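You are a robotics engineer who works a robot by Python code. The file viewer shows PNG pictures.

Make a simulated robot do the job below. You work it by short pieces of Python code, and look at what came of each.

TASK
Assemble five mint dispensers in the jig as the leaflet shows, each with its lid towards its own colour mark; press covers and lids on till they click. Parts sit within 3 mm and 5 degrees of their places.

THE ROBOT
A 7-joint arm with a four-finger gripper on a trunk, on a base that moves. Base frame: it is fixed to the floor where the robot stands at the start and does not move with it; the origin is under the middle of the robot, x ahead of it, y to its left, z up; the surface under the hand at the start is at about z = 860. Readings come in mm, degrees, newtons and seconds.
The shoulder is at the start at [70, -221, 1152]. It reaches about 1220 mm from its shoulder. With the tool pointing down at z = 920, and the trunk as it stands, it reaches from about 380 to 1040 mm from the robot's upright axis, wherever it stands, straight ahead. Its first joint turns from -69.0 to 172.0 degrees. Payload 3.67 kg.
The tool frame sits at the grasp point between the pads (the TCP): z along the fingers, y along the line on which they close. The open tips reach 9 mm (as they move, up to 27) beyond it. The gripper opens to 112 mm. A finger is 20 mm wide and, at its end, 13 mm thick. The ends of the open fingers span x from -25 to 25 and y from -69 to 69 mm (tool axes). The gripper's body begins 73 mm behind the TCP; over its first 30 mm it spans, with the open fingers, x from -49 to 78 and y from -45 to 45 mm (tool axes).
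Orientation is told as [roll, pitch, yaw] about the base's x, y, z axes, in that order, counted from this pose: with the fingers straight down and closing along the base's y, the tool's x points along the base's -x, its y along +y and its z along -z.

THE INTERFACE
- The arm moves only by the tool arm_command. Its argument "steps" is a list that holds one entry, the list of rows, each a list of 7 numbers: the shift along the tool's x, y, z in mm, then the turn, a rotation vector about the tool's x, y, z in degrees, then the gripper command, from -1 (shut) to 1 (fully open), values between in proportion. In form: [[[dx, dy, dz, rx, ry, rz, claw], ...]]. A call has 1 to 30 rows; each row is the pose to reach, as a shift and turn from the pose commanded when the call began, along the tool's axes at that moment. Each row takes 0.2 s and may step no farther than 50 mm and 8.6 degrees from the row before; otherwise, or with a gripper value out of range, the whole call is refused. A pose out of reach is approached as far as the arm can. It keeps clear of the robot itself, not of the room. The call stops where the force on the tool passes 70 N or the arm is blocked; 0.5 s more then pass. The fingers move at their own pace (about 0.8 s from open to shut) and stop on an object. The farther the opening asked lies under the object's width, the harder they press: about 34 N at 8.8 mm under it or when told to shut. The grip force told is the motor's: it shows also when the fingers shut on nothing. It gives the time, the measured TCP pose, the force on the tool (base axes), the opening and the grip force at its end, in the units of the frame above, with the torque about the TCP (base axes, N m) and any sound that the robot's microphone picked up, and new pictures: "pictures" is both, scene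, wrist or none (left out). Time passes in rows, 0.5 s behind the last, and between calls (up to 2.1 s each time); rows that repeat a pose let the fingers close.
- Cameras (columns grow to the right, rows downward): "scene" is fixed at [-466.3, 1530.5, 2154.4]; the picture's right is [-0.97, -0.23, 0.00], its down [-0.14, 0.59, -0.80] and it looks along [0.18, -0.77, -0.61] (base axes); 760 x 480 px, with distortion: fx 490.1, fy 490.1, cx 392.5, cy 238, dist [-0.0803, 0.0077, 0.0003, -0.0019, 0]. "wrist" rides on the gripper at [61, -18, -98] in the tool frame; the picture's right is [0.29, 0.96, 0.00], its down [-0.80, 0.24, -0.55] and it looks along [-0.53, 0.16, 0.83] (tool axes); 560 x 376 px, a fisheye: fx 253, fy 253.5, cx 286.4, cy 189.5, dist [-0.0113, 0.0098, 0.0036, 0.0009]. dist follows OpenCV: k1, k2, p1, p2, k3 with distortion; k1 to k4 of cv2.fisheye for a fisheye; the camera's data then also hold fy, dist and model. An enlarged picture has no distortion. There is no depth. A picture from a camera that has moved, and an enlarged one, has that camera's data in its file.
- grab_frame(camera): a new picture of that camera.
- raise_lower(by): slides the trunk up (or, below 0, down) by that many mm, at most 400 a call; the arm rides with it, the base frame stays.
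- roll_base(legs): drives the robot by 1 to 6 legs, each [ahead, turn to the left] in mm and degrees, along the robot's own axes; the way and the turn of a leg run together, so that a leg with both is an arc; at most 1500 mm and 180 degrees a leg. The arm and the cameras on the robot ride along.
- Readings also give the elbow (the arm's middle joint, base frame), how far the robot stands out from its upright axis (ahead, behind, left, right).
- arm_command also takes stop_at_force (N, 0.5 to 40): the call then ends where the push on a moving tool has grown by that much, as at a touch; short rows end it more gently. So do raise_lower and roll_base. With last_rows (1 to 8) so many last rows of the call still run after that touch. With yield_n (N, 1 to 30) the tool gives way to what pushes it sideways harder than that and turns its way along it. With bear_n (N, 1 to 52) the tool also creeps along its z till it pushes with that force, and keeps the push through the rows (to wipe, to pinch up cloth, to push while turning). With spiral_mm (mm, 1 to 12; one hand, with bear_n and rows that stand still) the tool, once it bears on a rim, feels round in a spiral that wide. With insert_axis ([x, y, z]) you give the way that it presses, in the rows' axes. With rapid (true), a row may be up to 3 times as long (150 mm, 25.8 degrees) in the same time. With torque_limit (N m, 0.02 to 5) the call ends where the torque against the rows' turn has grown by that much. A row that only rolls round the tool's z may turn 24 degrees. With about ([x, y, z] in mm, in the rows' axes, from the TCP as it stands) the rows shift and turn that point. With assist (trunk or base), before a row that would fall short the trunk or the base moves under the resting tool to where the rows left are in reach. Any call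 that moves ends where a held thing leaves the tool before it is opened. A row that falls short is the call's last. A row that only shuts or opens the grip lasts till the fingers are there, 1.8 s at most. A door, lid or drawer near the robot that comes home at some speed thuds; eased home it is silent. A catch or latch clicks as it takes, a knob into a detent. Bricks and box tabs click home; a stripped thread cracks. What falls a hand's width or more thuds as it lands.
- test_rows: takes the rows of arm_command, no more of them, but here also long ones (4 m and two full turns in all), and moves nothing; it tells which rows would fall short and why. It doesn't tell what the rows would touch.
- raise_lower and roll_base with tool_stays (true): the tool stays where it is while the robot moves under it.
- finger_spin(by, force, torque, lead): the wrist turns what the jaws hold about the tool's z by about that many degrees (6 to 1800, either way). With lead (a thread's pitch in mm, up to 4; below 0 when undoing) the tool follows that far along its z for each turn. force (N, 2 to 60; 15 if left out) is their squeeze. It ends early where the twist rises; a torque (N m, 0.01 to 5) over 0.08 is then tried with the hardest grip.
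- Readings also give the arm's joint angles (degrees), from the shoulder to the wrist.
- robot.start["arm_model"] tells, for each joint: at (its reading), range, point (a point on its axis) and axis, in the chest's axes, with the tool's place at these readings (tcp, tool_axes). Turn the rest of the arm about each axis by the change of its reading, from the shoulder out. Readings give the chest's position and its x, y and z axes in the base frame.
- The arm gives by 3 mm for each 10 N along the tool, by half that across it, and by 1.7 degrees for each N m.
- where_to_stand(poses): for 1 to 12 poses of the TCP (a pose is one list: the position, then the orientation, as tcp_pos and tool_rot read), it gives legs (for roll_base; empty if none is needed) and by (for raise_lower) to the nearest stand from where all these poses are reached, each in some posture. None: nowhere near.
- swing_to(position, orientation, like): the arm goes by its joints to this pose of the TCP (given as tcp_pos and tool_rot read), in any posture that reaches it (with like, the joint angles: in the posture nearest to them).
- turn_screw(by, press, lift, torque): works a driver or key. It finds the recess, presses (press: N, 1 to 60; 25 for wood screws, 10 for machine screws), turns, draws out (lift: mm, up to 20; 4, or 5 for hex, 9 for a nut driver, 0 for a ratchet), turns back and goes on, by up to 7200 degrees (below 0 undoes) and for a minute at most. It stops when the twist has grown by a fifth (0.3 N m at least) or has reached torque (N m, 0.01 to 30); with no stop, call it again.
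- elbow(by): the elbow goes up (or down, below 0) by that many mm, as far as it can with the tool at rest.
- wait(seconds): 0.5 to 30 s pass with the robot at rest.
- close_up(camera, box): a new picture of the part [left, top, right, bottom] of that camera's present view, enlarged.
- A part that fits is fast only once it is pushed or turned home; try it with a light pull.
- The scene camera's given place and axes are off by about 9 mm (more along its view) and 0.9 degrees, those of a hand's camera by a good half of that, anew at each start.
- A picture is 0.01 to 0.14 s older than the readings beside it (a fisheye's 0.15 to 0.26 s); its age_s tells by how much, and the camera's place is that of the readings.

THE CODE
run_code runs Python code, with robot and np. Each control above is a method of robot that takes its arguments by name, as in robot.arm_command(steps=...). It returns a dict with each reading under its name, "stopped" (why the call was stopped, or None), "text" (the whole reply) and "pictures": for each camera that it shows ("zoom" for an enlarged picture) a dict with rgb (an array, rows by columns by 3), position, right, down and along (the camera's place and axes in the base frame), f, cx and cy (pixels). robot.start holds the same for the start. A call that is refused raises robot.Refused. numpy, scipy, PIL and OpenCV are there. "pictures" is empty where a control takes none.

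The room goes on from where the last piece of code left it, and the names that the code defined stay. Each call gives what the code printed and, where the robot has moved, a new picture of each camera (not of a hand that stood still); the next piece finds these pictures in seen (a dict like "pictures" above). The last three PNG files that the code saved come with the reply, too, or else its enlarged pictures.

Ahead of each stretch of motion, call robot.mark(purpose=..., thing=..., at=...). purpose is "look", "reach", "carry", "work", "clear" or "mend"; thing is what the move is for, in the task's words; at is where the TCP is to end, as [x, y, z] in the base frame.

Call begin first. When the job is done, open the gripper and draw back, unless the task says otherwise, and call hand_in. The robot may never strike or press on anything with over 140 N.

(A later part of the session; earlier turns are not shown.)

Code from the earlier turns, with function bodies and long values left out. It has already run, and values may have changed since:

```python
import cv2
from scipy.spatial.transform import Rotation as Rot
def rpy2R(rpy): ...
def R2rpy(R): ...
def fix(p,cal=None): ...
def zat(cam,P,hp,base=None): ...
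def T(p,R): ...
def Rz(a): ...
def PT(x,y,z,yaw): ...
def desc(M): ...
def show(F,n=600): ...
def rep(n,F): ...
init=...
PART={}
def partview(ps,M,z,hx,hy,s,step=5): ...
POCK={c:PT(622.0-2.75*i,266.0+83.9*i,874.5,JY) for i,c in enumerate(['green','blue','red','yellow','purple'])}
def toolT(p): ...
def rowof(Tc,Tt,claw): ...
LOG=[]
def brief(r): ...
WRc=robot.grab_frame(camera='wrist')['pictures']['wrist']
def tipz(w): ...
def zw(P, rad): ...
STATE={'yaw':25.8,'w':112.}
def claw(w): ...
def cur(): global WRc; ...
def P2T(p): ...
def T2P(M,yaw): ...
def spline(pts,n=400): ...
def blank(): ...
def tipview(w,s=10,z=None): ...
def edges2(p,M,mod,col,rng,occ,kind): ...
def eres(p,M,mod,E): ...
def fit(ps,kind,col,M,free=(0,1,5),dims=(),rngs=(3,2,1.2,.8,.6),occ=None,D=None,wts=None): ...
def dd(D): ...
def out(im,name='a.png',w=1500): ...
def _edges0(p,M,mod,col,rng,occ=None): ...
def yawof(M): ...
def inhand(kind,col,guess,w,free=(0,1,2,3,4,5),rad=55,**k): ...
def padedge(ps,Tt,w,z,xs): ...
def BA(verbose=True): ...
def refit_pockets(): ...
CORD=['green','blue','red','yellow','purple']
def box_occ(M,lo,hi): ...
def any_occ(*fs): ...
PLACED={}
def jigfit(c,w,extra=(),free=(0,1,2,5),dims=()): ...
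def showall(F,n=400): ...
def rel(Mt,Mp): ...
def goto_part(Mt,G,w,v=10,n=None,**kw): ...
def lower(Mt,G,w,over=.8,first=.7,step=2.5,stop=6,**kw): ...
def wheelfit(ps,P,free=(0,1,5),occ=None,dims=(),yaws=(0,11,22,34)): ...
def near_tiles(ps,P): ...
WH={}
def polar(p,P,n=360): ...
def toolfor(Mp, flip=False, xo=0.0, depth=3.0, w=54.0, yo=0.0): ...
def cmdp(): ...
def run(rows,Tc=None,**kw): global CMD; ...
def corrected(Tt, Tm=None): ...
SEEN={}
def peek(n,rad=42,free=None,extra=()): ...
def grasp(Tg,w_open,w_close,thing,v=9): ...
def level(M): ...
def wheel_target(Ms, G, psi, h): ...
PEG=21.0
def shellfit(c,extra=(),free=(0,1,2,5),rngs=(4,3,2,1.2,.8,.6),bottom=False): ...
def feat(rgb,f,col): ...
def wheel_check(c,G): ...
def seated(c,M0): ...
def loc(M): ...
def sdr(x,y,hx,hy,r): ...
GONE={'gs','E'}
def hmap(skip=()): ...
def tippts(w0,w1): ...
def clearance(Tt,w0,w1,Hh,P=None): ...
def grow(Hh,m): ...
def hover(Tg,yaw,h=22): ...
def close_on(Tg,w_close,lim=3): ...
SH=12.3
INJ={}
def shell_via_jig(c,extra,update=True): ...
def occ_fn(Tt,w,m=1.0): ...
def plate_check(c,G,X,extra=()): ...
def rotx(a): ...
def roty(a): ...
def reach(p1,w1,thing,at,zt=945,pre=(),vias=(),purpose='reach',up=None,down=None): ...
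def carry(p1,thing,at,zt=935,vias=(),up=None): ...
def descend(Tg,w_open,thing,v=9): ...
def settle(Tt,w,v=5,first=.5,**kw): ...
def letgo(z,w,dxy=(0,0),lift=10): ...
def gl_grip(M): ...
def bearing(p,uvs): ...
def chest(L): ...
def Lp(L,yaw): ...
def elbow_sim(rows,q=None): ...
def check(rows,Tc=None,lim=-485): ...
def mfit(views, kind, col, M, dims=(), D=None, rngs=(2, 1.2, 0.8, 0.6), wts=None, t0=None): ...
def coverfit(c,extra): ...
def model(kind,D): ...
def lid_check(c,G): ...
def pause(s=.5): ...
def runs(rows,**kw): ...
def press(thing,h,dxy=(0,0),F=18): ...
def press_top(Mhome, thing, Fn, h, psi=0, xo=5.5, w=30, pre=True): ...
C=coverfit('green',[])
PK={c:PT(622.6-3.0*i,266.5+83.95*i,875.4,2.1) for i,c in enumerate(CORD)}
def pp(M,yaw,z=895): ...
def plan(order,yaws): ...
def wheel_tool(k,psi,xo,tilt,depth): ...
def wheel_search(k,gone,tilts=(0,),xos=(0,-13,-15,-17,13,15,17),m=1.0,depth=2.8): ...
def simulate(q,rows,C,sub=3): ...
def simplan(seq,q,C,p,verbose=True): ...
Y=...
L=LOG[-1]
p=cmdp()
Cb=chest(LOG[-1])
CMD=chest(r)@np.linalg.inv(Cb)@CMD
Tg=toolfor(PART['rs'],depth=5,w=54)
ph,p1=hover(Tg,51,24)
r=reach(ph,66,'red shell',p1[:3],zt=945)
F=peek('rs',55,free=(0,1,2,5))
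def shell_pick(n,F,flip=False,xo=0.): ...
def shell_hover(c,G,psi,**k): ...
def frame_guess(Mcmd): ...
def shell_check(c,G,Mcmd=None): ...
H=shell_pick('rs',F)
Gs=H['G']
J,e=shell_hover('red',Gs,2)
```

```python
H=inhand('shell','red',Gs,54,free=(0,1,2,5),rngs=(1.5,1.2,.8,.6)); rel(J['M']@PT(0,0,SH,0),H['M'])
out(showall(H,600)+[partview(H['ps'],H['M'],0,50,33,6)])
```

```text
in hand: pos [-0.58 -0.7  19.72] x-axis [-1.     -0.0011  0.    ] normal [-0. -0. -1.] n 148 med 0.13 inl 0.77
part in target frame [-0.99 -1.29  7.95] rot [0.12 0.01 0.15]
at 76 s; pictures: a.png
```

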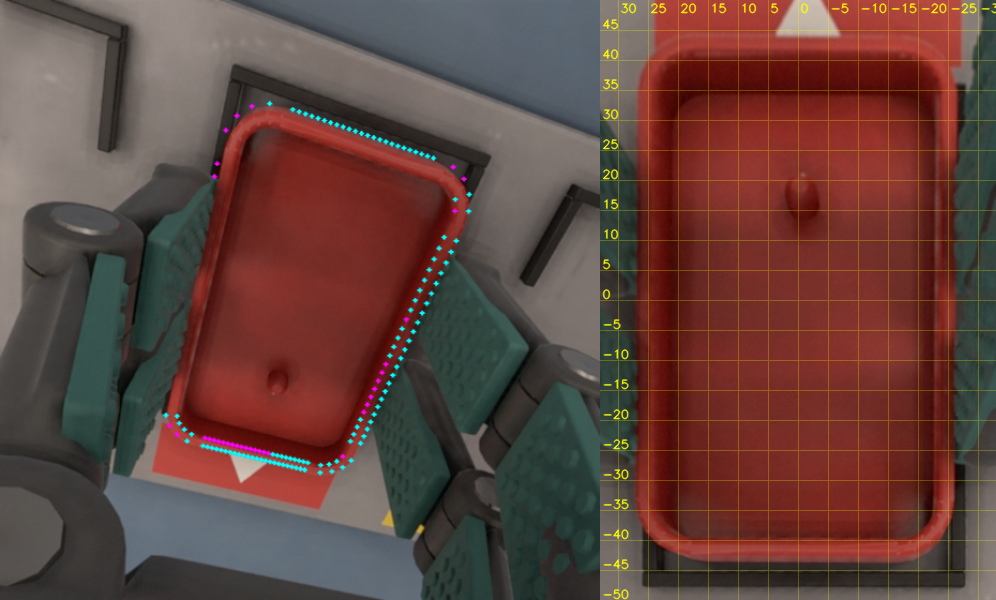

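```python
def intool(p):
    Ti=np.linalg.inv(toolT(p)); q=fix(p); q.update(position=Ti[:3]@np.r_[q['position'],1],right=Ti[:3,:3]@q['right'],down=Ti[:3,:3]@q['down'],along=Ti[:3,:3]@q['along']); return q
def held(kind,col,G,w,free=(0,2),rad=55,y=-.1,rngs=(2,1.5,1,.8,.6),square=True):
    G=G.copy()
    if 1 not in free: G[1,3]=y
    if square:
        x=G[:3,0].copy(); x[1]=0; x/=np.linalg.norm(x); yy=np.array([0,np.sign(G[1,1]),0]); G[:3,:3]=np.c_[x,yy,np.cross(x,yy)]
    p=zw((toolT(WRc)@G)[:3,3],rad); F=fit([intool(p)],kind,col,G,free=free,occ=occ_fn(np.eye(4),w),rngs=rngs); F['G']=G=F['M']
    print('held: pos',G[:3,3].round(2),'x-axis',G[:3,0].round(4),'normal',G[:3,2].round(4),'n',F['n'],'med %.2f inl %.2f'%(F['med'],F['inl'])); return F
H=held('shell','red',Gs,54); Gs=H['G']; e=rel(J['M']@PT(0,0,SH,0),toolT(WRc)@Gs)
def lower_shell(c,J,G):
    p1=corrected(J['M']@PT(0,0,SH,0)@np.linalg.inv(G)); p0=cmdp(); h=p0[2]-p1[2]; print('move',(p1-p0).round(2))
    hs=[max(5.8,h-2),5.2,3,.8,-1.2]
    r=runs([np.r_[p1[:2],p1[2]+x,p1[3:],49] for x in hs],stop_at_force=6); J,e=shell_check(c,G); return r,J,e
r,J,e=lower_shell('red',J,Gs)
out(showall(J,350)[:2]+[zat('scene',PK['red'][:3,3],13)['rgb']],w=1250)
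```

```text
held: pos [-0.62 -0.1  19.85] x-axis [-1.  0.  0.] normal [-0.  0. -1.] n 132 med 0.20 inl 0.61
part in target frame [-0.95 -0.68  7.83] rot [0.12 0.01 0.21]
move [ 0.92  0.76 -7.83  0.   -0.   -0.3 ]
t 77.2 tcp [616.9, 434.2, 913.3] [0.1, 0.2, 1.7] F [0.1, 0.7, 2.2] Tq [-0.01, -0.05, -0.05] w 54.2 g 16.6 stop stopped in row 5: the force on the tool changed by as much as was asked; the commanded pose now lies on the row's line, as far along as the tool got | q [118.1, -17.7, 5.7, 91.6, 7.7, -25.2, 45.3] el [456.7, 257.6, 1553.0] | ["joints allow a turn about the tool's z of: [140.0, -270.0]", "stopped in row 5: the force on the tool changed by as much as was asked; the commanded pose now lies on the row's line, as far along as the tool got"]
   meas-cmd [ 0.16 -1.39  2.58  0.11 -0.   -0.41]
t 77.7 tcp [615.6, 435.6, 913.8] [0.1, 0.2, 1.7] F [0.1, -0.4, 0.8] Tq [0.0, 0.02, -0.01] w 54.2 g 16.9 stop None | q [118.1, -17.8, 5.8, 91.7, 7.7, -25.2, 45.4] el [458.1, 257.4, 1552.5] | ['mean force: [0.54, 0.03, 0.94]']
   meas-cmd [-2.02 -1.87  1.66  0.13  0.03 -0.33]
jig red pos [614.99 433.36 874.36] yaw 2.02 tilt 0.0 (n [0. 0. 1.]) n 351 med 0.09 inl 0.98
part in target frame [0.32 0.53 6.3 ] rot [ 0.13  0.03 -0.3 ]
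  pocket in cmd frame [617.01 435.23 872.7 ]
at 78 s; pictures: scene, wrist, a.png
```

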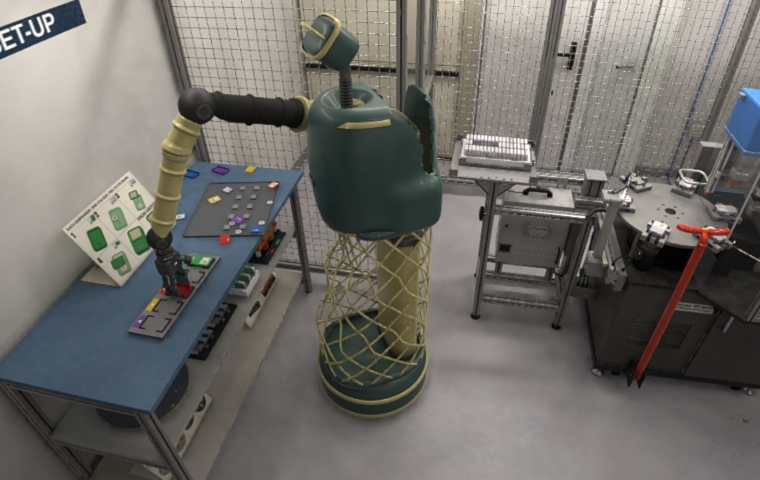

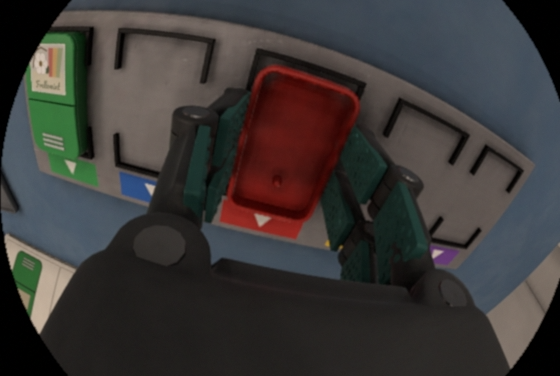

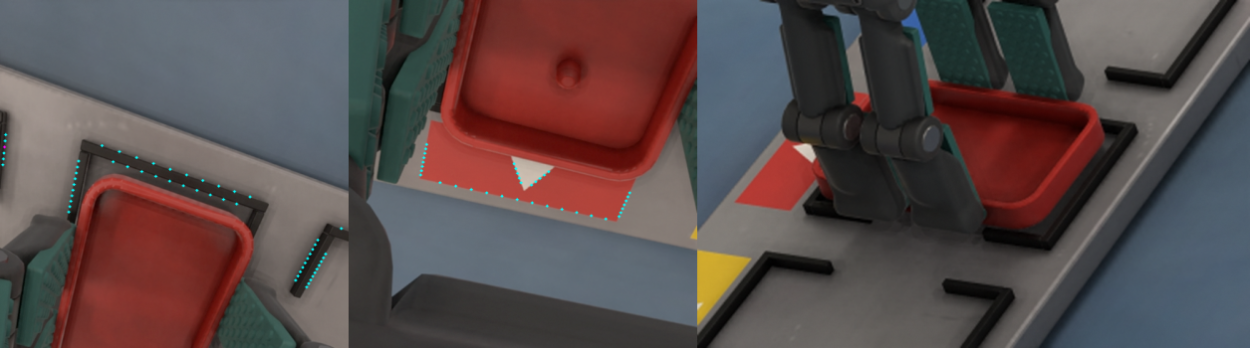

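```python
def held(kind,col,G,w,free=(0,2),y=-.1,rngs=(2,1.5,1,.8,.6),square=True,dims=()):
    G=G.copy()
    if 1 not in free: G[1,3]=y
    if square:
        x=G[:3,0].copy(); x[1]=0; x/=np.linalg.norm(x); yy=np.array([0,np.sign(G[1,1]),0]); G[:3,:3]=np.c_[x,yy,np.cross(x,yy)]
    M=toolT(WRc)@G
    cs,rad=([(x,yy) for x in(-28,0,28) for yy in(-14,14)],21) if kind=='shell' else ([(x,yy) for x in(-11,11) for yy in(-14,14)],19) if kind in('lid','cover') else ([(0,0)],20)
    ps=[intool(zw((M@[x,yy,0,1])[:3],rad)) for x,yy in cs]
    F=fit(ps,kind,col,G,free=free,occ=occ_fn(np.eye(4),w,.5),rngs=rngs,dims=dims); F['G']=G=F['M']
    print('held: pos',G[:3,3].round(2),'x-axis',G[:3,0].round(4),'normal',G[:3,2].round(4),'n',F['n'],'med %.2f inl %.2f'%(F['med'],F['inl']),dd(F['D']) if dims else ''); return F
H=held('shell','red',Gs,54); H2=held('shell','red',H['G'],54,dims=('L','t')); H3=held('shell','red',H['G'],54,free=(0,1,2,5))
for h in(H,H2,H3): rel(J['M']@PT(0,0,SH,0),toolT(WRc)@h['G'])
out(partview(H2['ps'],H2['G'],0,50,33,9))
```

```text
held: pos [-2.01 -0.1  21.01] x-axis [-1.  0.  0.] normal [-0.  0. -1.] n 208 med 0.08 inl 0.90 
held: pos [-1.89 -0.1  20.73] x-axis [-1.  0.  0.] normal [-0.  0. -1.] n 207 med 0.07 inl 0.93 {'L': 87.52, 'W': 54.0, 'r': 10.0, 'H': 11.5, 't': 3.32}
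held: pos [-2.03 -0.11 21.09] x-axis [-1.     -0.0063  0.    ] normal [-0. -0. -1.] n 205 med 0.06 inl 0.99 
part in target frame [1.7  0.52 5.14] rot [ 0.13  0.03 -0.3 ]
part in target frame [1.58 0.52 5.43] rot [ 0.13  0.03 -0.3 ]
part in target frame [1.73 0.51 5.06] rot [ 0.13  0.03 -0.66]
at 78 s; pictures: a.png
```

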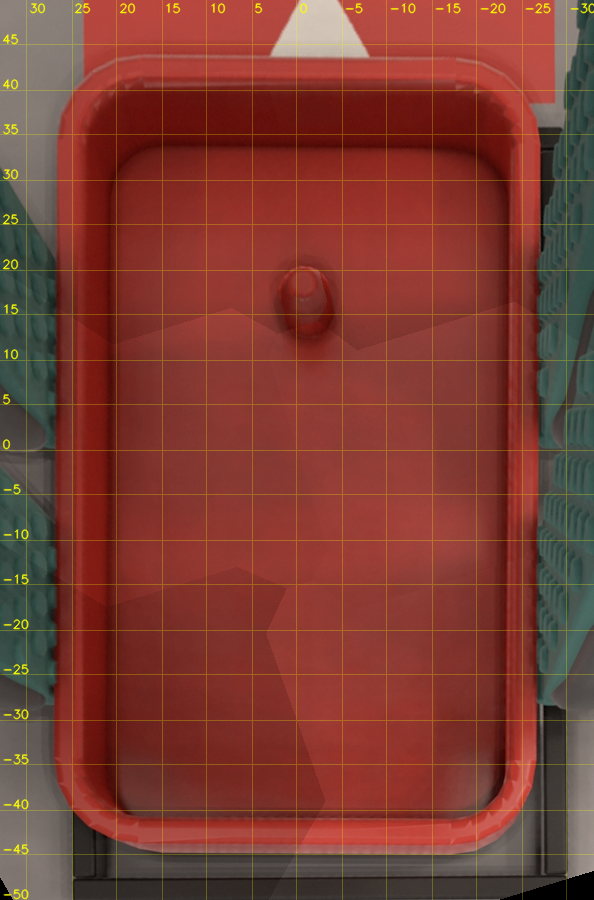

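```python
CMD[2,3]=913.3
def run(rows,Tc=None,**kw):
    global CMD
    R=[rowof(CMD,P2T(p),claw(p[6])) for p in rows]; c0=cmdp()
    r=robot.arm_command(steps=[R],**kw); brief(r); k=len(rows)-1
    if r['stopped']:
        import re; m=re.search(r'row (\d+)',r['stopped']); k=int(m.group(1))-1 if m else k
    STATE['yaw']=rows[k][5]; STATE['w']=rows[k][6]; CMD=P2T(rows[k]); Tm,pm=cur(); STATE['yaw']=rows[k][5]
    if r['stopped']:
        a=(rows[k-1] if k else c0)[:3]; d=rows[k][:3]-a; q=(pm[:3]+np.array(r['tcp_pos']))/2-[0,0,.3*max(0,r['force'][2])]
        if d@d>1e-6: CMD[:3,3]=a+d*min((q-a)@d/(d@d),1)
    return r
def brief(r):
    LOG.append({k:v for k,v in r.items() if k!='pictures'})
    ex=[l for l in r['text'].split('\n') if not any(l.startswith(k) for k in ('clock','tcp_pos','tool_rot','force:','ft_torque','grip_width','grasp_force','joint angles','elbow','trunk','robot x','stands out','chest','joints allow','stopped in'))]
    print('t',r['clock'],r['tcp_pos'],r['tool_rot'],'F',r['force'],'Tq',r['ft_torque'],'w',r['grip_width'],'g',r['grasp_force'],'el',r['elbow'][1],(r['stopped'] or '')[:60],ex)
Gs=H3['G']
p1=corrected(J['M']@PT(0,0,SH,0)@np.linalg.inv(Gs)); print((p1-cmdp()).round(2))
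robot.mark(purpose='carry',thing='red shell',at=[float(v) for v in p1[:3]])
r=runs([np.r_[p1[:2],p1[2]+x,p1[3:],49] for x in(6,5.7,3.5,1.2,-1.2)],stop_at_force=6); J,e=shell_check('red',Gs)
out([zat('scene',PK['red'][:3,3],13)['rgb']],w=560)
```

```text
[-1.72 -0.55 -5.06 -0.    0.    0.33]
t 79.2 [613.5, 435.2, 913.2] [0.2, 0.1, 2.2] F [0.9, 0.4, -0.1] Tq [0.02, -0.03, -0.04] w 54.2 g 16.5 el 252.9 stopped in row 5: the force on the tool changed by as much a []
t 79.7 [613.6, 435.2, 913.1] [0.1, 0.1, 2.2] F [1.0, 0.0, -0.8] Tq [0.03, 0.03, 0.01] w 54.2 g 16.6 el 252.9  ['mean force: [0.63, 0.35, 0.66]']
   meas-cmd [-0.9   0.48  0.15  0.13 -0.01 -0.18]
jig red pos [617.09 434.65 875.35] yaw 2.00 tilt 0.0 (n [0. 0. 1.]) n 324 med 0.07 inl 0.96
part in target frame [-0.94  1.14  4.72] rot [ 0.13 -0.01 -0.15]
  pocket in cmd frame [617.99 434.16 875.19]
at 80 s; pictures: scene, wrist, a.png
```

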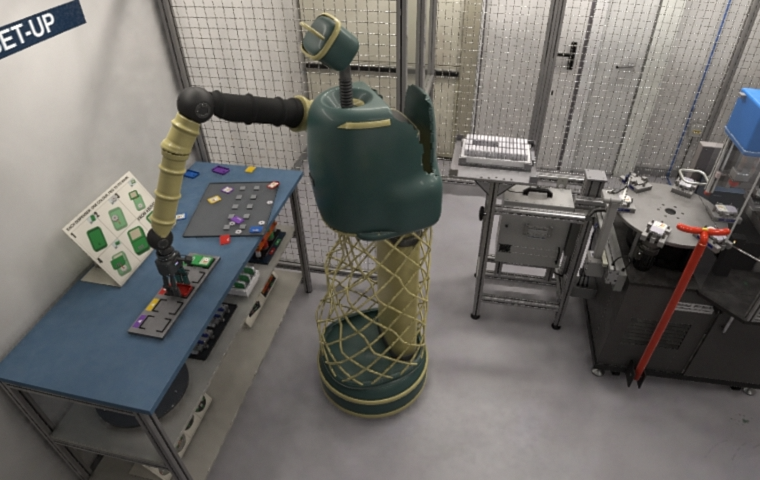

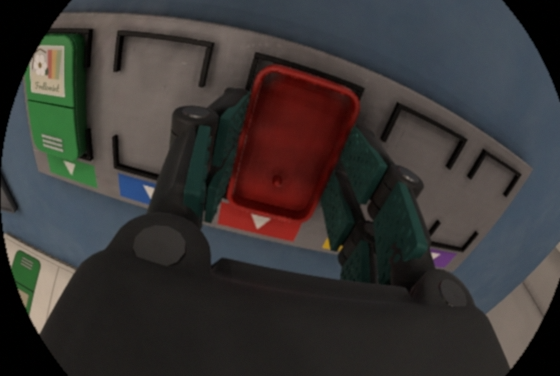

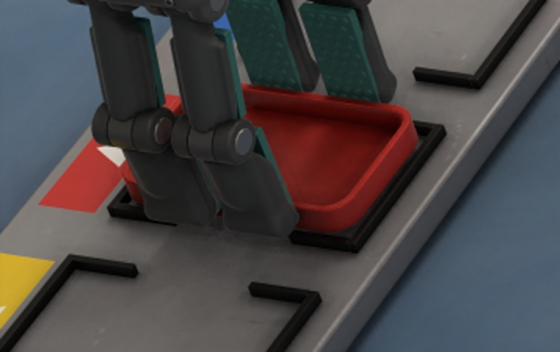

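```python
p1=corrected(J['M']@PT(0,0,SH,0)@np.linalg.inv(Gs)); p0=cmdp(); d=p1-p0; print(d.round(2))
rows=[np.r_[p0[:2]+d[:2]*f,p0[2]-z,p1[3:],49] for f,z in[(.5,.4),(1,.7),(1.1,1.0),(1.1,2.6),(1,4.2),(1,5.8)]]
r=runs(rows,stop_at_force=8); J,e=shell_check('red',Gs)
out([zat('scene',PK['red'][:3,3],13)['rgb']],w=560)
```

```text
[ 0.99 -1.07 -4.72  0.    0.   -0.02]
t 81.5 [615.5, 433.3, 909.6] [0.0, 0.3, 2.1] F [-1.1, 0.8, 2.2] Tq [-0.05, 0.04, 0.05] w 54.2 g 16.6 el 252.9  []
t 82.0 [615.5, 433.3, 909.6] [0.0, 0.3, 2.1] F [-0.7, 0.4, 3.0] Tq [-0.03, 0.01, 0.01] w 54.2 g 16.2 el 252.9  ['mean force: [-0.92, 0.59, 2.08]']
   meas-cmd [-0.92 -1.12 -0.02  0.1   0.04 -0.08]
jig red pos [616.76 433.91 874.  ] yaw 2.02 tilt 0.0 (n [0. 0. 1.]) n 348 med 0.09 inl 0.96
part in target frame [ 0.27 -0.84  0.08] rot [ 0.1   0.05 -0.1 ]
  pocket in cmd frame [617.67 435.03 874.02]
at 82 s; pictures: scene, wrist, a.png
```

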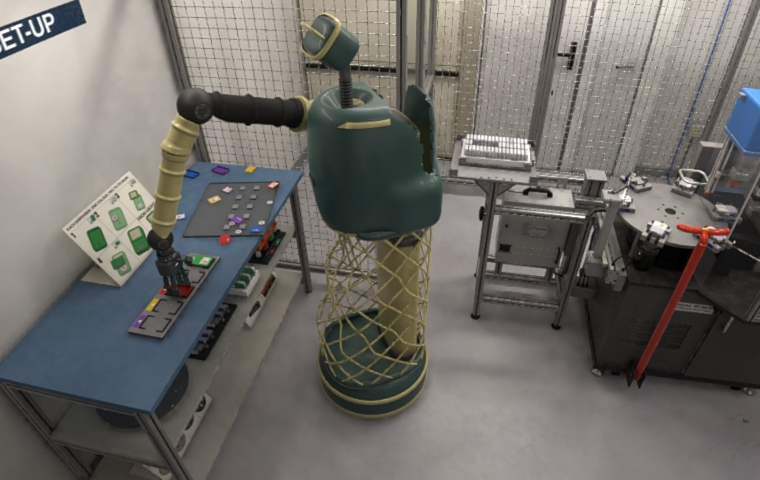

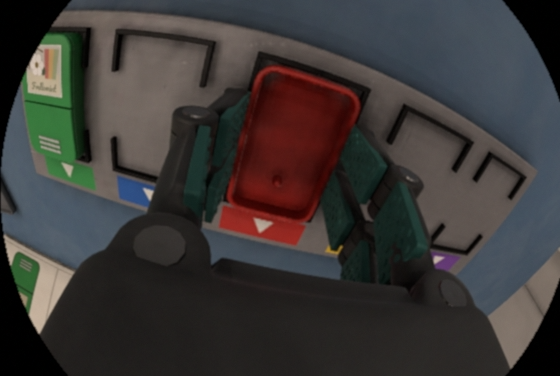

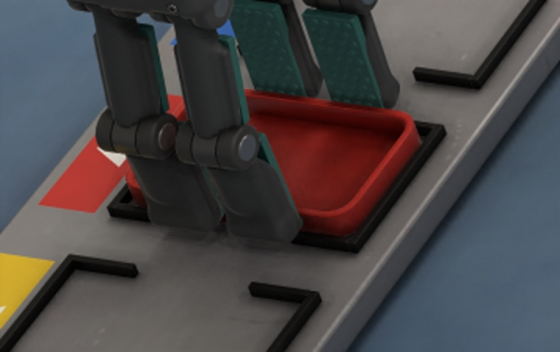

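```python
for i,c in enumerate(CORD):
    if i: PK[c]=PT(617.5-3.0*(i-2),435.0+83.95*(i-2),875.2,2.03)
INJ['red']=PT(.27,-.8,SH,-.1); PLACED['red']=PK['red']@INJ['red']; STATE['thing']='red shell'
Tg=wheel_tool('D',15,17,0,2.8); ph,p1=hover(Tg,15,18)
r=reach(ph,35,'wheel for the red dispenser',p1[:3],pre=letgo(cmdp()[2]+.7,62,dxy=(0,.4),lift=9))
def wheel_peek(k,free=(0,1,2,5),extra=()):
    pw=zw(WH[k][:3,3],22); oc=any_occ(occ_fn(toolT(WRc),LOG[-1]['grip_width']),*extra)
    F=fit([fix(pw)],'wheel','green',WH[k],free=(0,1,5),occ=oc,rngs=(4,3,2,1.2)); F=fit([fix(pw)],'wheel','green',F['M'],free=free,occ=oc,rngs=(1.2,.8,.6)); rep(k,F); return F
def footprint(Tg,w0,w1,M,z,h=55,s=6):
    p=fix(zw(M[:3,3],h*1.15)); im=partview([p],M,z,h,h,s,10); Mi=np.linalg.inv(M)@Tg
    for w,col in[(w0,(0,255,255)),(w1,(255,0,255))]:
        for sg in(1,-1):
            for sx in(1,-1):
                Q=np.array([[sx*x,sg*(w/2+t),tipz(w),1] for x,t in[(4.7,0),(25.3,0),(25.3,13),(4.7,13)]])@Mi.T
                cv2.polylines(im,[np.c_[(h-Q[:,1])*s,(h-Q[:,0])*s].astype(np.int32)],True,col,1,cv2.LINE_AA)
    return im
F=wheel_peek('D'); WH['D']=F['M']; Tg=wheel_tool('D',15,17,0,2.8)
out(show(F,500)+[footprint(Tg,34,27,PT(*WH['D'][:3,3],14.6),0,50,5)],w=1000)
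```

```text
rows 17
t 84.0 [616.3, 433.9, 918.0] [0.0, 0.3, 2.1] F [-0.6, 0.3, -0.4] Tq [0.0, -0.01, -0.02] w 64.0 g 0.1 el 252.8  []
elbow min y -141, end q [128.  29. -31. 137. -31.  17.  10.]
t 88.1 [553.3, -204.6, 911.1] [-0.1, 0.3, 14.8] F [0.0, 0.0, -0.4] Tq [0.0, 0.01, 0.01] w 35.3 g 0.1 el -140.6  []
t 88.6 [553.1, -204.5, 911.3] [-0.1, 0.3, 14.8] F [0.8, -0.9, -0.2] Tq [0.0, 0.0, 0.0] w 35.3 g 0.0 el -140.6  ['mean force: [-0.24, 0.22, 0.19]']
   meas-cmd [-2.97 -2.76 -0.48 -0.07  0.01 -0.39]
D pos [ 538.13 -207.6   868.21] yaw 7.10 tilt 0.0 (n [0. 0. 1.]) n 132 med 0.02 inl 1.00
at 89 s; pictures: scene, wrist, a.png
```

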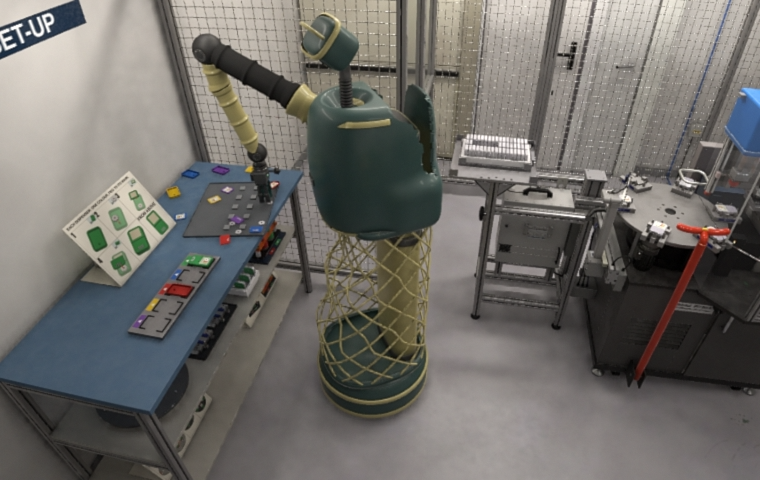

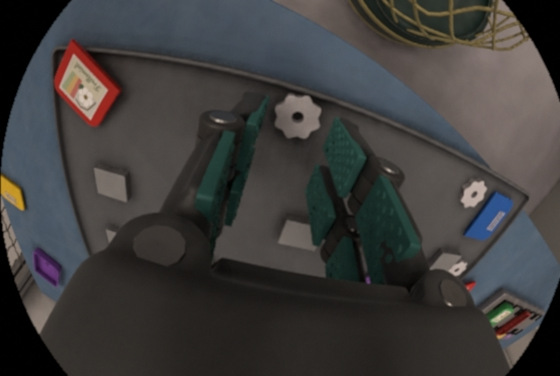

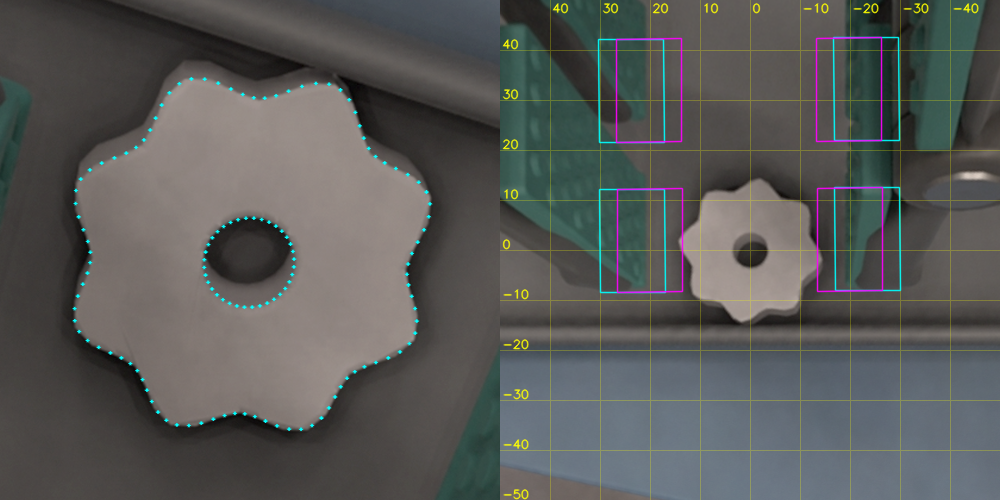

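```python
Frc=peek('rc',42)
def wheel_pick(k,psi,xo,tilt,thing,depth=2.8,w=34.5):
    Tg=wheel_tool(k,psi,xo,tilt,depth); r=descend(Tg,w,thing)
    F=wheel_peek(k); WH[k]=F['M']; Tg=wheel_tool(k,psi,xo,tilt,depth)
    r=close_on(Tg,22.5); r=pause(); G0=np.linalg.inv(Tg)@WH[k]
    Fs_=[inhand('wheel','green',G0@PT(0,0,0,a),27,rad=20,free=(0,1,2,5),rngs=(2,1.2,.8,.6)) for a in(-8,0,8)]; H=max(Fs_,key=lambda F:F['inl']*F['n']); GONE.add(k); return H
H=wheel_pick('D',22,17.5,0,'wheel for the red dispenser')
out(show(H,400)+show(Frc,400))
```

```text
rc pos [ 585.06 -349.56  872.32] yaw 157.68 tilt 7.9 (n [0.131 0.043 0.99 ]) n 176 med 0.07 inl 0.84
move [  2.53   4.3  -18.47   0.     0.     7.  ] 4
t 89.8 [556.3, -199.7, 892.6] [0.0, 0.4, 21.8] F [0.4, 0.8, 0.3] Tq [0.0, -0.01, 0.03] w 35.3 g 0.0 el -124.8  []
t 90.3 [556.4, -199.7, 892.7] [0.0, 0.4, 21.8] F [0.0, 0.3, 0.6] Tq [0.01, 0.0, -0.01] w 35.3 g 0.0 el -124.8  ['mean force: [0.01, -0.05, 0.25]']
   meas-cmd [-1.   -0.58  0.81 -0.08  0.18 -0.36]
D pos [ 538.93 -207.07  869.46] yaw 7.13 tilt 0.0 (n [0. 0. 1.]) n 132 med 0.02 inl 1.00
trim [-1.17 -1.65 -0.04  0.    0.    0.  ]
t 91.2 [555.1, -201.9, 894.0] [0.1, 0.4, 21.8] F [0.0, 0.7, 0.3] Tq [0.01, -0.02, -0.02] w 27.4 g 16.1 el -122.3  ['mean force: [0.22, -0.24, 0.52]']
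t 91.7 [555.1, -202.0, 894.0] [0.1, 0.4, 21.8] F [-0.3, 0.8, 0.5] Tq [0.01, 0.05, 0.04] w 27.4 g 15.9 el -122.3  ['mean force: [0.12, -0.27, 0.27]']
   meas-cmd [-1.26 -1.36  0.96  0.01  0.11 -0.38]
in hand: pos [17.89 -0.   24.83] x-axis [-0.9641 -0.2657 -0.0001] normal [-0.      0.0002 -1.    ] n 111 med 0.03 inl 1.00
in hand: pos [17.89 -0.   24.83] x-axis [-0.9641 -0.2656  0.    ] normal [ 0. -0. -1.] n 111 med 0.03 inl 1.00
in hand: pos [17.89 -0.   24.84] x-axis [-0.9641 -0.2656  0.    ] normal [ 0.0001 -0.0003 -1.    ] n 111 med 0.03 inl 1.00
at 92 s; pictures: scene, wrist, a.png
```

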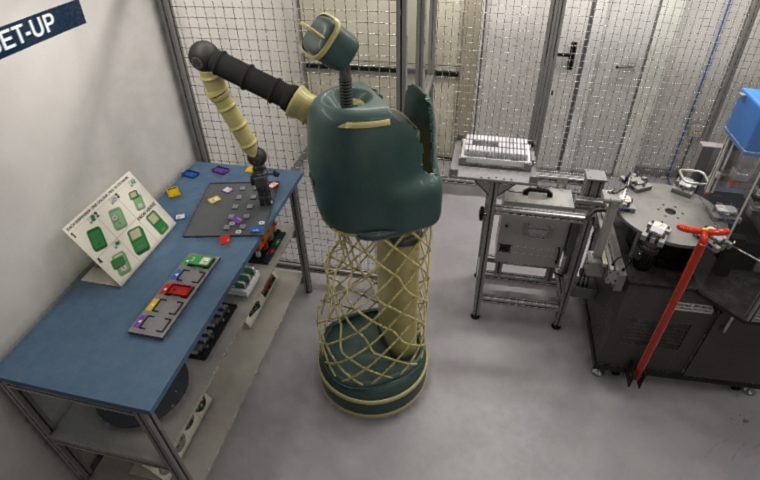

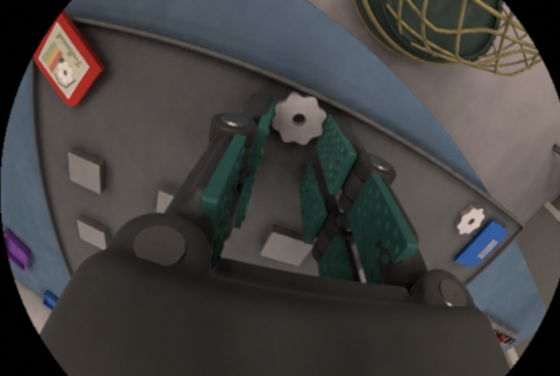

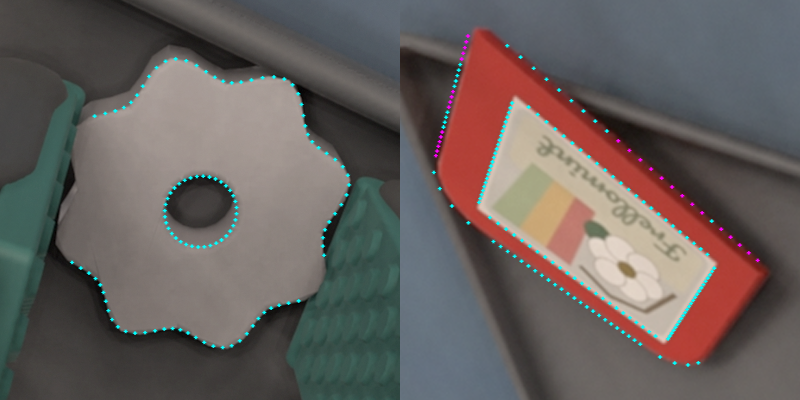

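```python
def wheel_tt(Ms,G,psi,h):
    # tool pose that holds the wheel level over the peg, the lowest fingertip h above the rim
    a=R2rpy(np.eye(3)@np.eye(3)) if False else None
    R=rpy2R([0,0,psi]); n=R@G[:3,2]; ax=np.cross(n,[0,0,1.]); 
    if np.linalg.norm(ax)>.03: R=Rot.from_rotvec(ax/np.linalg.norm(ax)*np.arcsin(np.linalg.norm(ax))).as_matrix()@R
    peg=(Ms@[PEG,0,0,1])[:3]; t=peg-R@G[:3,3]; low=min((R@[x,0,27])[2] for x in(-25,25)); t[2]=Ms[2,3]+h-low; return T(t,R)
def wheel_look(c,G,free=(0,1,2,5)):
    H=inhand('wheelh',c,G,27,rad=20,free=free,rngs=(1.5,1,.8,.6)); Hm=H['M']; ho=box_occ(Hm,(-15,-15,-6.5),(15,15,.5))
    POCK[c]=frame_guess(PK[c]); J=jigfit(c,27,[ho]); PLACED[c]=J['M']@INJ[c]
    S=shellfit(c,[ho],free=(0,1,5),rngs=(1.5,1,.8,.6)); print(' shell in pocket',end=' '); q=rel(J['M'],S['M']); INJ[c]=PT(q[0],q[1],SH,q[5]); PLACED[c]=S['M']
    print(' wheel',end=' '); e=rel(S['M']@PT(PEG,0,0,0),Hm); Tc=toolT(WRc); print(' tips over rim %.2f'%(min((Tc@[x,0,27,1])[2] for x in(-25,25))-S['M'][2,3]),' pocket in cmd frame',(J['M'][:3,3]+CMD[:3,3]-Tc[:3,3]).round(2)); return H,S,e
Gw=H['G']; p1=T2P(wheel_tt(PK['red']@INJ['red'],Gw,2,5),2)
r=carry(p1,'wheel for the red dispenser',p1[:3]-[0,0,5],zt=940)
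H,S,e=wheel_look('red',Gw); out(showall(S,380)+showall(H,380))
```

```text
rows 18
elbow min y -128, end q [117. -15.   5.  88.   4. -28.  46.]
t 95.8 [654.8, 434.7, 918.1] [-0.1, -0.2, 1.8] F [-0.8, 0.3, 0.5] Tq [-0.01, -0.02, 0.03] w 27.4 g 16.3 el 244.5  []
t 96.3 [655.0, 434.5, 918.1] [-0.2, -0.1, 1.8] F [0.1, -0.7, -0.3] Tq [0.01, 0.0, 0.0] w 27.4 g 15.1 el 244.5  ['mean force: [0.12, 0.18, -0.01]']
   meas-cmd [-2.17 -1.96 -0.45 -0.17 -0.19 -0.14]
in hand: pos [17.75  0.05 24.97] x-axis [-0.9638 -0.2667 -0.0001] normal [-0.      0.0003 -1.    ] n 110 med 0.03 inl 0.96
jig red pos [615.67 433.92 875.42] yaw 2.13 tilt 0.0 (n [0. 0. 1.]) n 393 med 0.08 inl 0.94
shell red pos [615.92 433.49 887.72] yaw 2.50 tilt 0.0 (n [0. 0. 1.]) n 191 med 0.08 inl 0.82
 shell in pocket part in target frame [ 0.24 -0.43 12.3 ] rot [0.   0.   0.37]
 wheel part in target frame [-0.12 -1.42  6.3 ] rot [ -0.16  -0.21 -16.1 ]
 tips over rim 4.24  pocket in cmd frame [617.84 435.88 875.87]
at 96 s; pictures: scene, wrist, a.png
```

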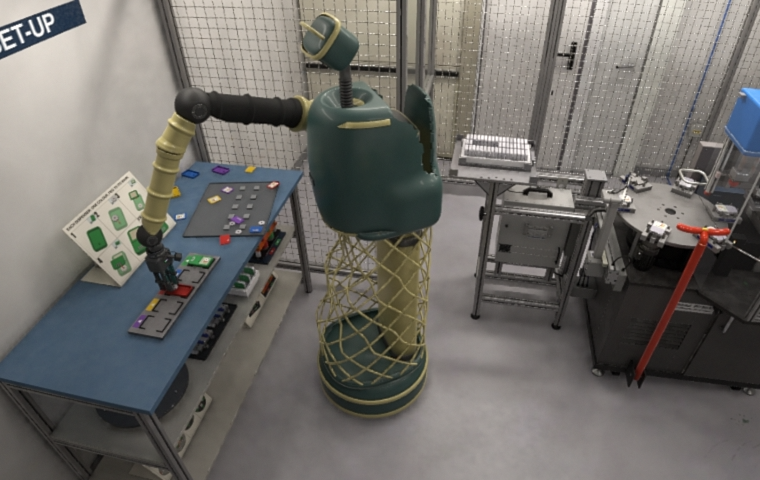

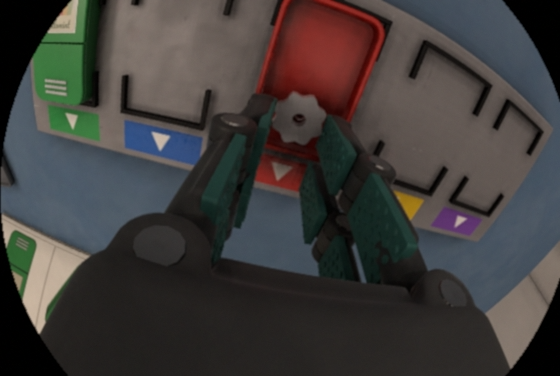

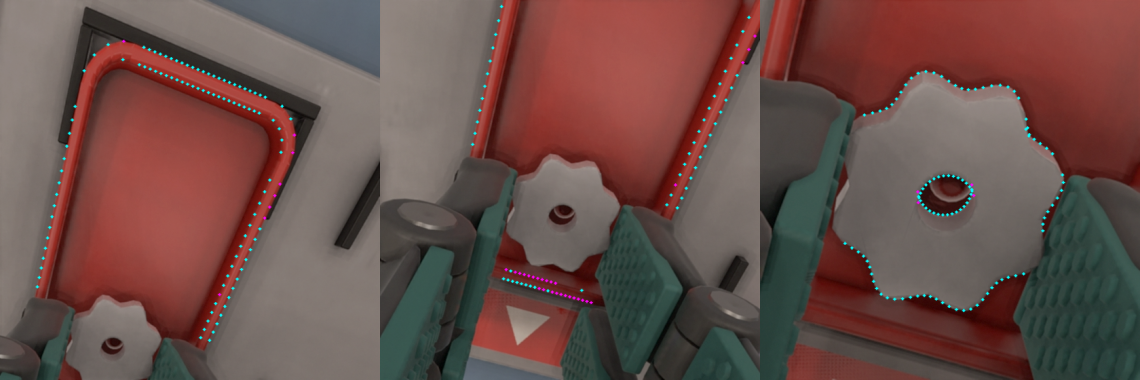

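```python
def nudge(e,dz,gain=.8,yaw=2.,n=2,**kw):
    p0=cmdp(); p=p0.copy(); p[:3]+=Rz(yaw)@[-gain*e[0],-gain*e[1],0]; w=STATE['w']
    rows=[np.r_[p[:2],p0[2]-dz*f,p[3:],w] for f in np.linspace(0,1,n+1)[1:]]; print('nudge',(rows[-1][:3]-p0[:3]).round(2)); return runs(rows,**kw)
Gw=H['G']; r=nudge(e,3.7); H,S,e=wheel_look('red',Gw); out(showall(H,380))
```

```text
nudge [ 0.06  1.14 -3.7 ]
t 96.9 [655.8, 435.8, 915.2] [-0.2, -0.2, 1.8] F [0.7, -0.7, 0.5] Tq [-0.02, -0.03, -0.01] w 27.4 g 16.0 el 244.4  []
t 97.4 [655.9, 435.8, 915.0] [-0.2, -0.1, 1.8] F [-0.1, -0.4, 0.4] Tq [0.06, 0.01, 0.04] w 27.4 g 15.2 el 243.6  ['mean force: [-0.06, 0.22, 0.21]']
   meas-cmd [-0.03 -0.9  -0.73 -0.12 -0.29 -0.23]
in hand: pos [17.78  0.05 24.81] x-axis [-0.9638 -0.2665 -0.0001] normal [-0.      0.0003 -1.    ] n 110 med 0.03 inl 0.96
jig red pos [617.52 434.76 874.72] yaw 2.00 tilt 0.0 (n [0. 0. 1.]) n 385 med 0.10 inl 0.94
shell red pos [617.71 434.27 887.02] yaw 2.47 tilt 0.0 (n [0. 0. 1.]) n 191 med 0.09 inl 0.83
 shell in pocket part in target frame [ 0.17 -0.5  12.3 ] rot [0.   0.   0.46]
 wheel part in target frame [0.36 0.05 3.15] rot [ -0.1   -0.3  -16.16]
 tips over rim 0.92  pocket in cmd frame [617.55 435.66 875.45]
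at 97 s; pictures: scene, wrist, a.png
```

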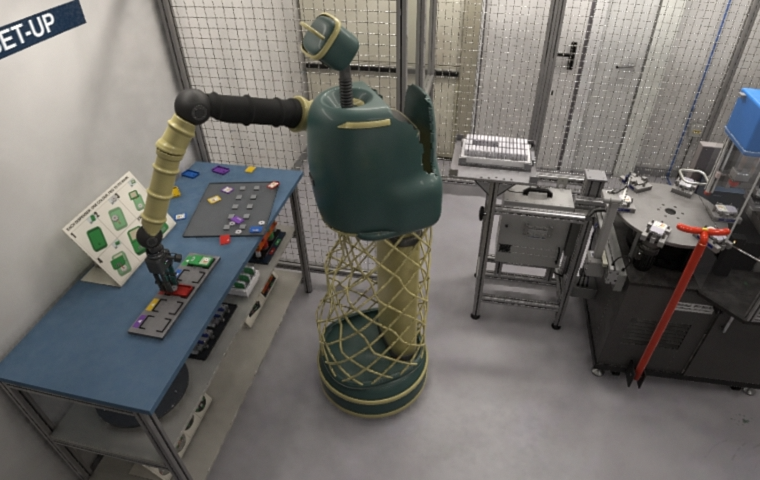

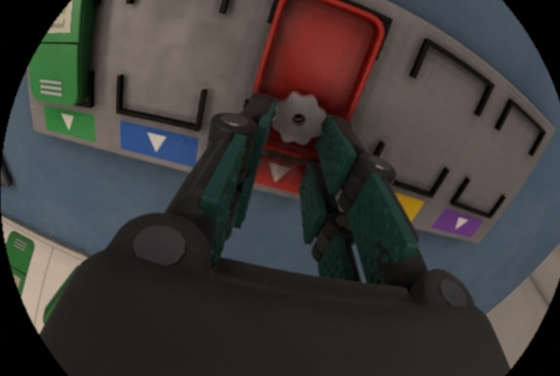

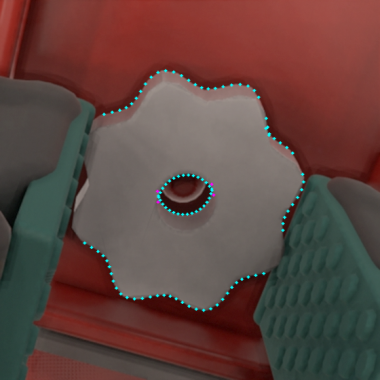

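```python
PK['red'][:2,3]=[617.55,435.3]
PART['rc']=Frc['M']; Hh=grow(hmap(['rc']),1.5)
for xo in(-4,0,4):
    Tg=toolfor(PART['rc'],flip=True,xo=xo,depth=3.1,w=54); print(xo,clearance(Tg,62,54,Hh))
Tg=toolfor(PART['rc'],flip=True,depth=3.1,w=54); ph,p1=hover(Tg,-22,20); print(ph)
STATE['thing']='wheel for the red dispenser'
pre=letgo(cmdp()[2]-.6,34,dxy=(-.2,0),lift=9)
r=reach(ph,64,'red cover',p1[:3],pre=pre)
F=peek('rc',38); PART['rc']=F['M']; Tg=toolfor(PART['rc'],flip=True,depth=3.1,w=54); print(clearance(Tg,62,54,grow(hmap(['rc']),1.5)))
out(show(F,400)+[footprint(Tg,62,54,PART['rc'],0,50,4),zat('scene',PK['red'][:3,3],11)['rgb']],w=1400)
```

```text
-4 (np.float64(0.20559128620539013), array([-25.3       , -27.        ,  25.69200309]))
0 (np.float64(0.09424772041541019), array([-22.35714286, -27.        ,  25.69200309]))
4 (np.float64(-0.05058981230627069), array([-25.3       ,  35.        ,  25.69200309]))
[ 590.63565817 -347.72801012  914.5037468    -5.1305936     6.04589121  -22.31520126]
rows 20
t 99.0 [655.3, 435.9, 924.6] [-0.2, 0.3, 1.7] F [0.0, -0.4, -0.2] Tq [0.01, 0.01, -0.01] w 35.8 g 0.1 el 239.5  []
elbow min y -301, end q [141.  44. -44. 125. -20.  -5.  19.]
t 103.8 [587.5, -348.5, 913.5] [-5.3, 6.2, -22.4] F [0.4, -0.2, 0.4] Tq [0.0, -0.02, -0.01] w 62.9 g 0.2 el -298.0  []
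t 104.3 [587.5, -348.4, 913.5] [-5.2, 6.1, -22.6] F [-0.7, -0.2, 0.1] Tq [0.0, 0.04, -0.01] w 62.9 g 0.1 el -298.0  ['mean force: [-0.08, 0.06, -0.33]']
   meas-cmd [-3.79 -1.19 -1.06 -0.1  -0.08 -0.18]
rc pos [ 585.42 -350.48  873.65] yaw 157.51 tilt 8.5 (n [0.143 0.04  0.989]) n 176 med 0.06 inl 0.98
(np.float64(1.3371791849349393), array([-25.3       ,  35.        ,  25.69200309]))
at 104 s; pictures: scene, wrist, a.png
```

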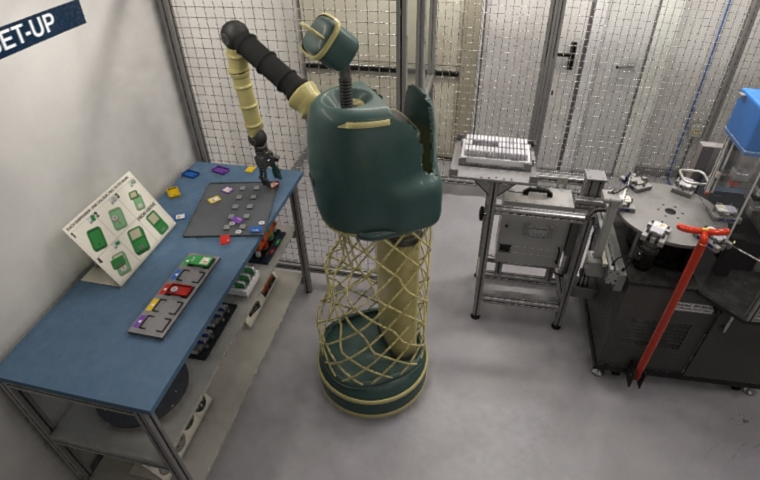

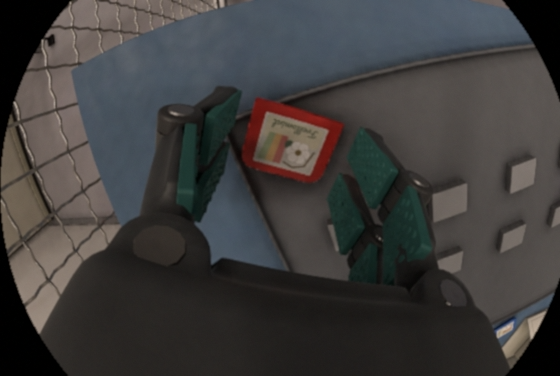

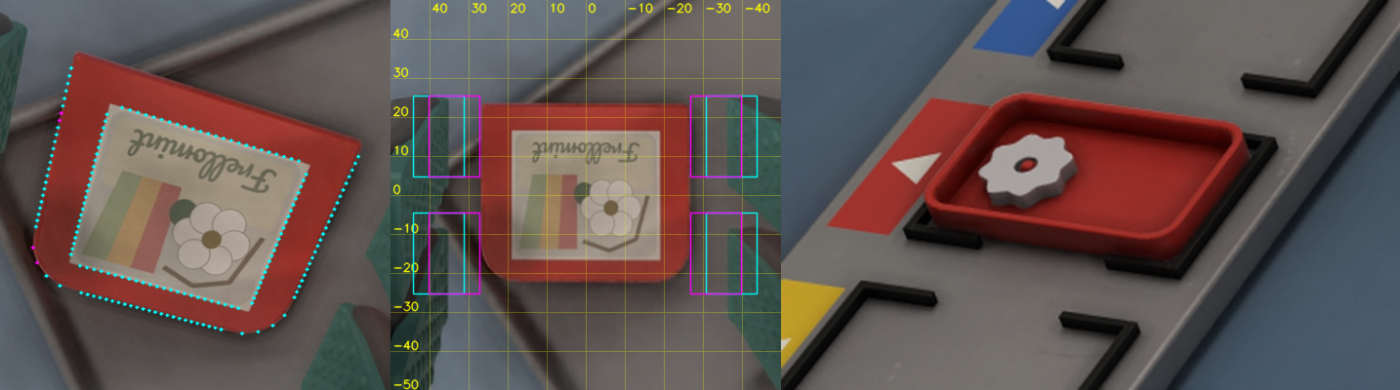

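```python
CMD=PT(630,435,0,-.22)@PT(-630,-435,0,0)@CMD
def plate_pick(n,gripf,thing,w=62):
    kind,col=init[n][:2]; Tg=gripf(PART[n]); r=descend(Tg,w,thing)
    F4=peek(n,37,free=(0,1,2,5)); PART[n]=F4['M']; Tg=gripf(PART[n])
    r=close_on(Tg,46.5); r=pause(); G0=np.linalg.inv(Tg)@PART[n]; print('planned',G0[:3,3].round(2),G0[:3,2].round(4))
    H=held(kind,col,G0,54,free=(0,1,2,3,4,5),square=False); assert 52.5<r['grip_width']<56; GONE.add(n); return H
M,ts,D=mfit([(fix(p),oc) for p,oc in SEEN['rc']],'cover','red',PART['rc'],t0=[[-.4,1,-1.3],[0,0,0]]); PART['rc']=T(M[:3,3]+ts[1],M[:3,:3])
H=plate_pick('rc',lambda M:toolfor(M,flip=True,depth=3.1,w=54),'red cover'); Gc=H['G']
out(showall(H,300))
```

```text
pos [ 585.21 -349.97  872.94] yaw 157.57 tilt 8.0 (n [0.134 0.039 0.99 ]) [[-0.3, 0.6, -0.4], [0.3, -0.6, 0.4]] 
move [  1.67  -0.73 -17.71   0.14   0.24   0.1 ] 4
t 105.6 [590.1, -349.5, 896.1] [-5.1, 6.2, -22.3] F [0.2, -0.5, 0.2] Tq [0.02, -0.04, 0.0] w 62.5 g 0.0 el -300.7  []
t 106.1 [590.3, -349.5, 896.1] [-5.1, 6.2, -22.3] F [0.0, -0.1, 0.4] Tq [-0.01, 0.01, 0.0] w 62.5 g 0.0 el -304.1  ['mean force: [0.28, -0.34, -0.31]']
   meas-cmd [ 0.7  -1.76  1.02 -0.27 -0.29  0.04]
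rc pos [ 586.45 -350.23  873.98] yaw 157.68 tilt 8.0 (n [0.134 0.039 0.99 ]) n 176 med 0.08 inl 0.95
trim [-0.53  0.71 -1.46 -0.    0.    0.12]
t 107.1 [592.2, -349.6, 896.3] [-5.4, 6.1, -22.4] F [0.5, -1.6, 5.0] Tq [-0.23, -0.1, 0.07] w 53.9 g 23.0 el -299.1  ['mean force: [0.75, -0.57, 4.15]']
t 107.6 [592.2, -349.6, 896.3] [-5.4, 6.1, -22.4] F [0.5, -1.5, 5.5] Tq [-0.2, -0.12, 0.04] w 53.9 g 23.6 el -299.1  ['mean force: [1.41, -1.24, 4.71]']
   meas-cmd [ 1.4  -2.35  1.89 -0.43 -0.33 -0.08]
planned [ 0.    0.   22.59] [ 0.  0. -1.]
held: pos [ 1.86  0.07 21.65] x-axis [0.9983 0.0108 0.0572] normal [ 0.056   0.0884 -0.9945] n 275 med 0.07 inl 0.96
at 108 s; pictures: scene, wrist, a.png
```

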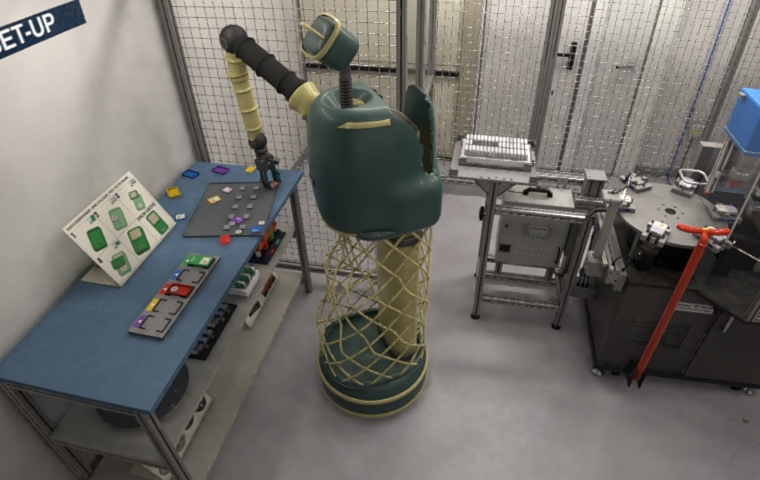

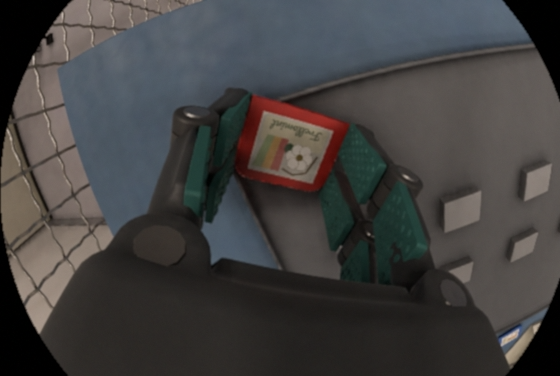

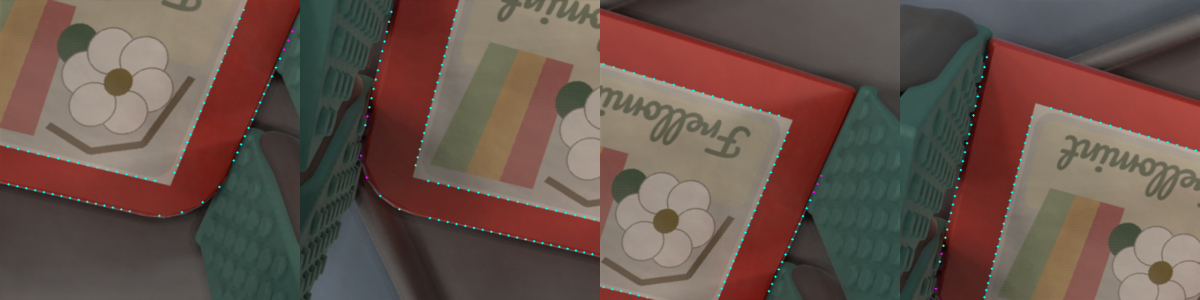

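```python
GONE.discard('rc'); Mprev=toolT(WRc)@Gc; print(desc(Mprev))
p=cmdp(); p[2]+=1.8
robot.mark(purpose='mend',thing='red cover',at=[float(v) for v in p[:3]])
r=runs([np.r_[p,59]])
PART['rc']=Mprev; F=peek('rc',37); F=fit(F['ps'],'cover','red',F['M'],free=range(6),occ=SEEN['rc'][-1][1]); rep('rc',F); PART['rc']=F['M']
G=np.linalg.inv(toolT(WRc))@F['M']; print(G[:3,3].round(2),G[:3,2].round(3))
out(show(F,450)+[zat('scene',PART['rc'][:3,3],9)['rgb']],w=1200)
```

```text
pos [ 585.64 -350.21  875.98] yaw 157.30 tilt 10.8 (n [0.112 0.151 0.982])
t 108.5 [588.3, -349.7, 897.2] [-5.0, 6.4, -22.3] F [0.5, 0.7, 0.0] Tq [-0.02, 0.0, -0.01] w 59.0 g 0.0 el -302.1  []
t 109.0 [588.3, -349.8, 897.3] [-5.0, 6.4, -22.3] F [-0.1, -0.4, 0.1] Tq [0.01, 0.0, -0.05] w 59.3 g 0.1 el -302.1  ['mean force: [0.09, -0.23, -0.21]']
   meas-cmd [ 1.05 -1.63 -0.48  0.04 -0.04  0.  ]
rc pos [ 586.5  -350.29  872.53] yaw 157.04 tilt 7.7 (n [0.129 0.039 0.991]) n 176 med 0.06 inl 0.97
rc pos [ 586.5  -350.29  872.53] yaw 157.04 tilt 7.7 (n [0.129 0.039 0.991]) n 176 med 0.06 inl 0.97
[ 0.03 -0.14 24.37] [ 0.004 -0.001 -1.   ]
at 109 s; pictures: scene, wrist, a.png
```

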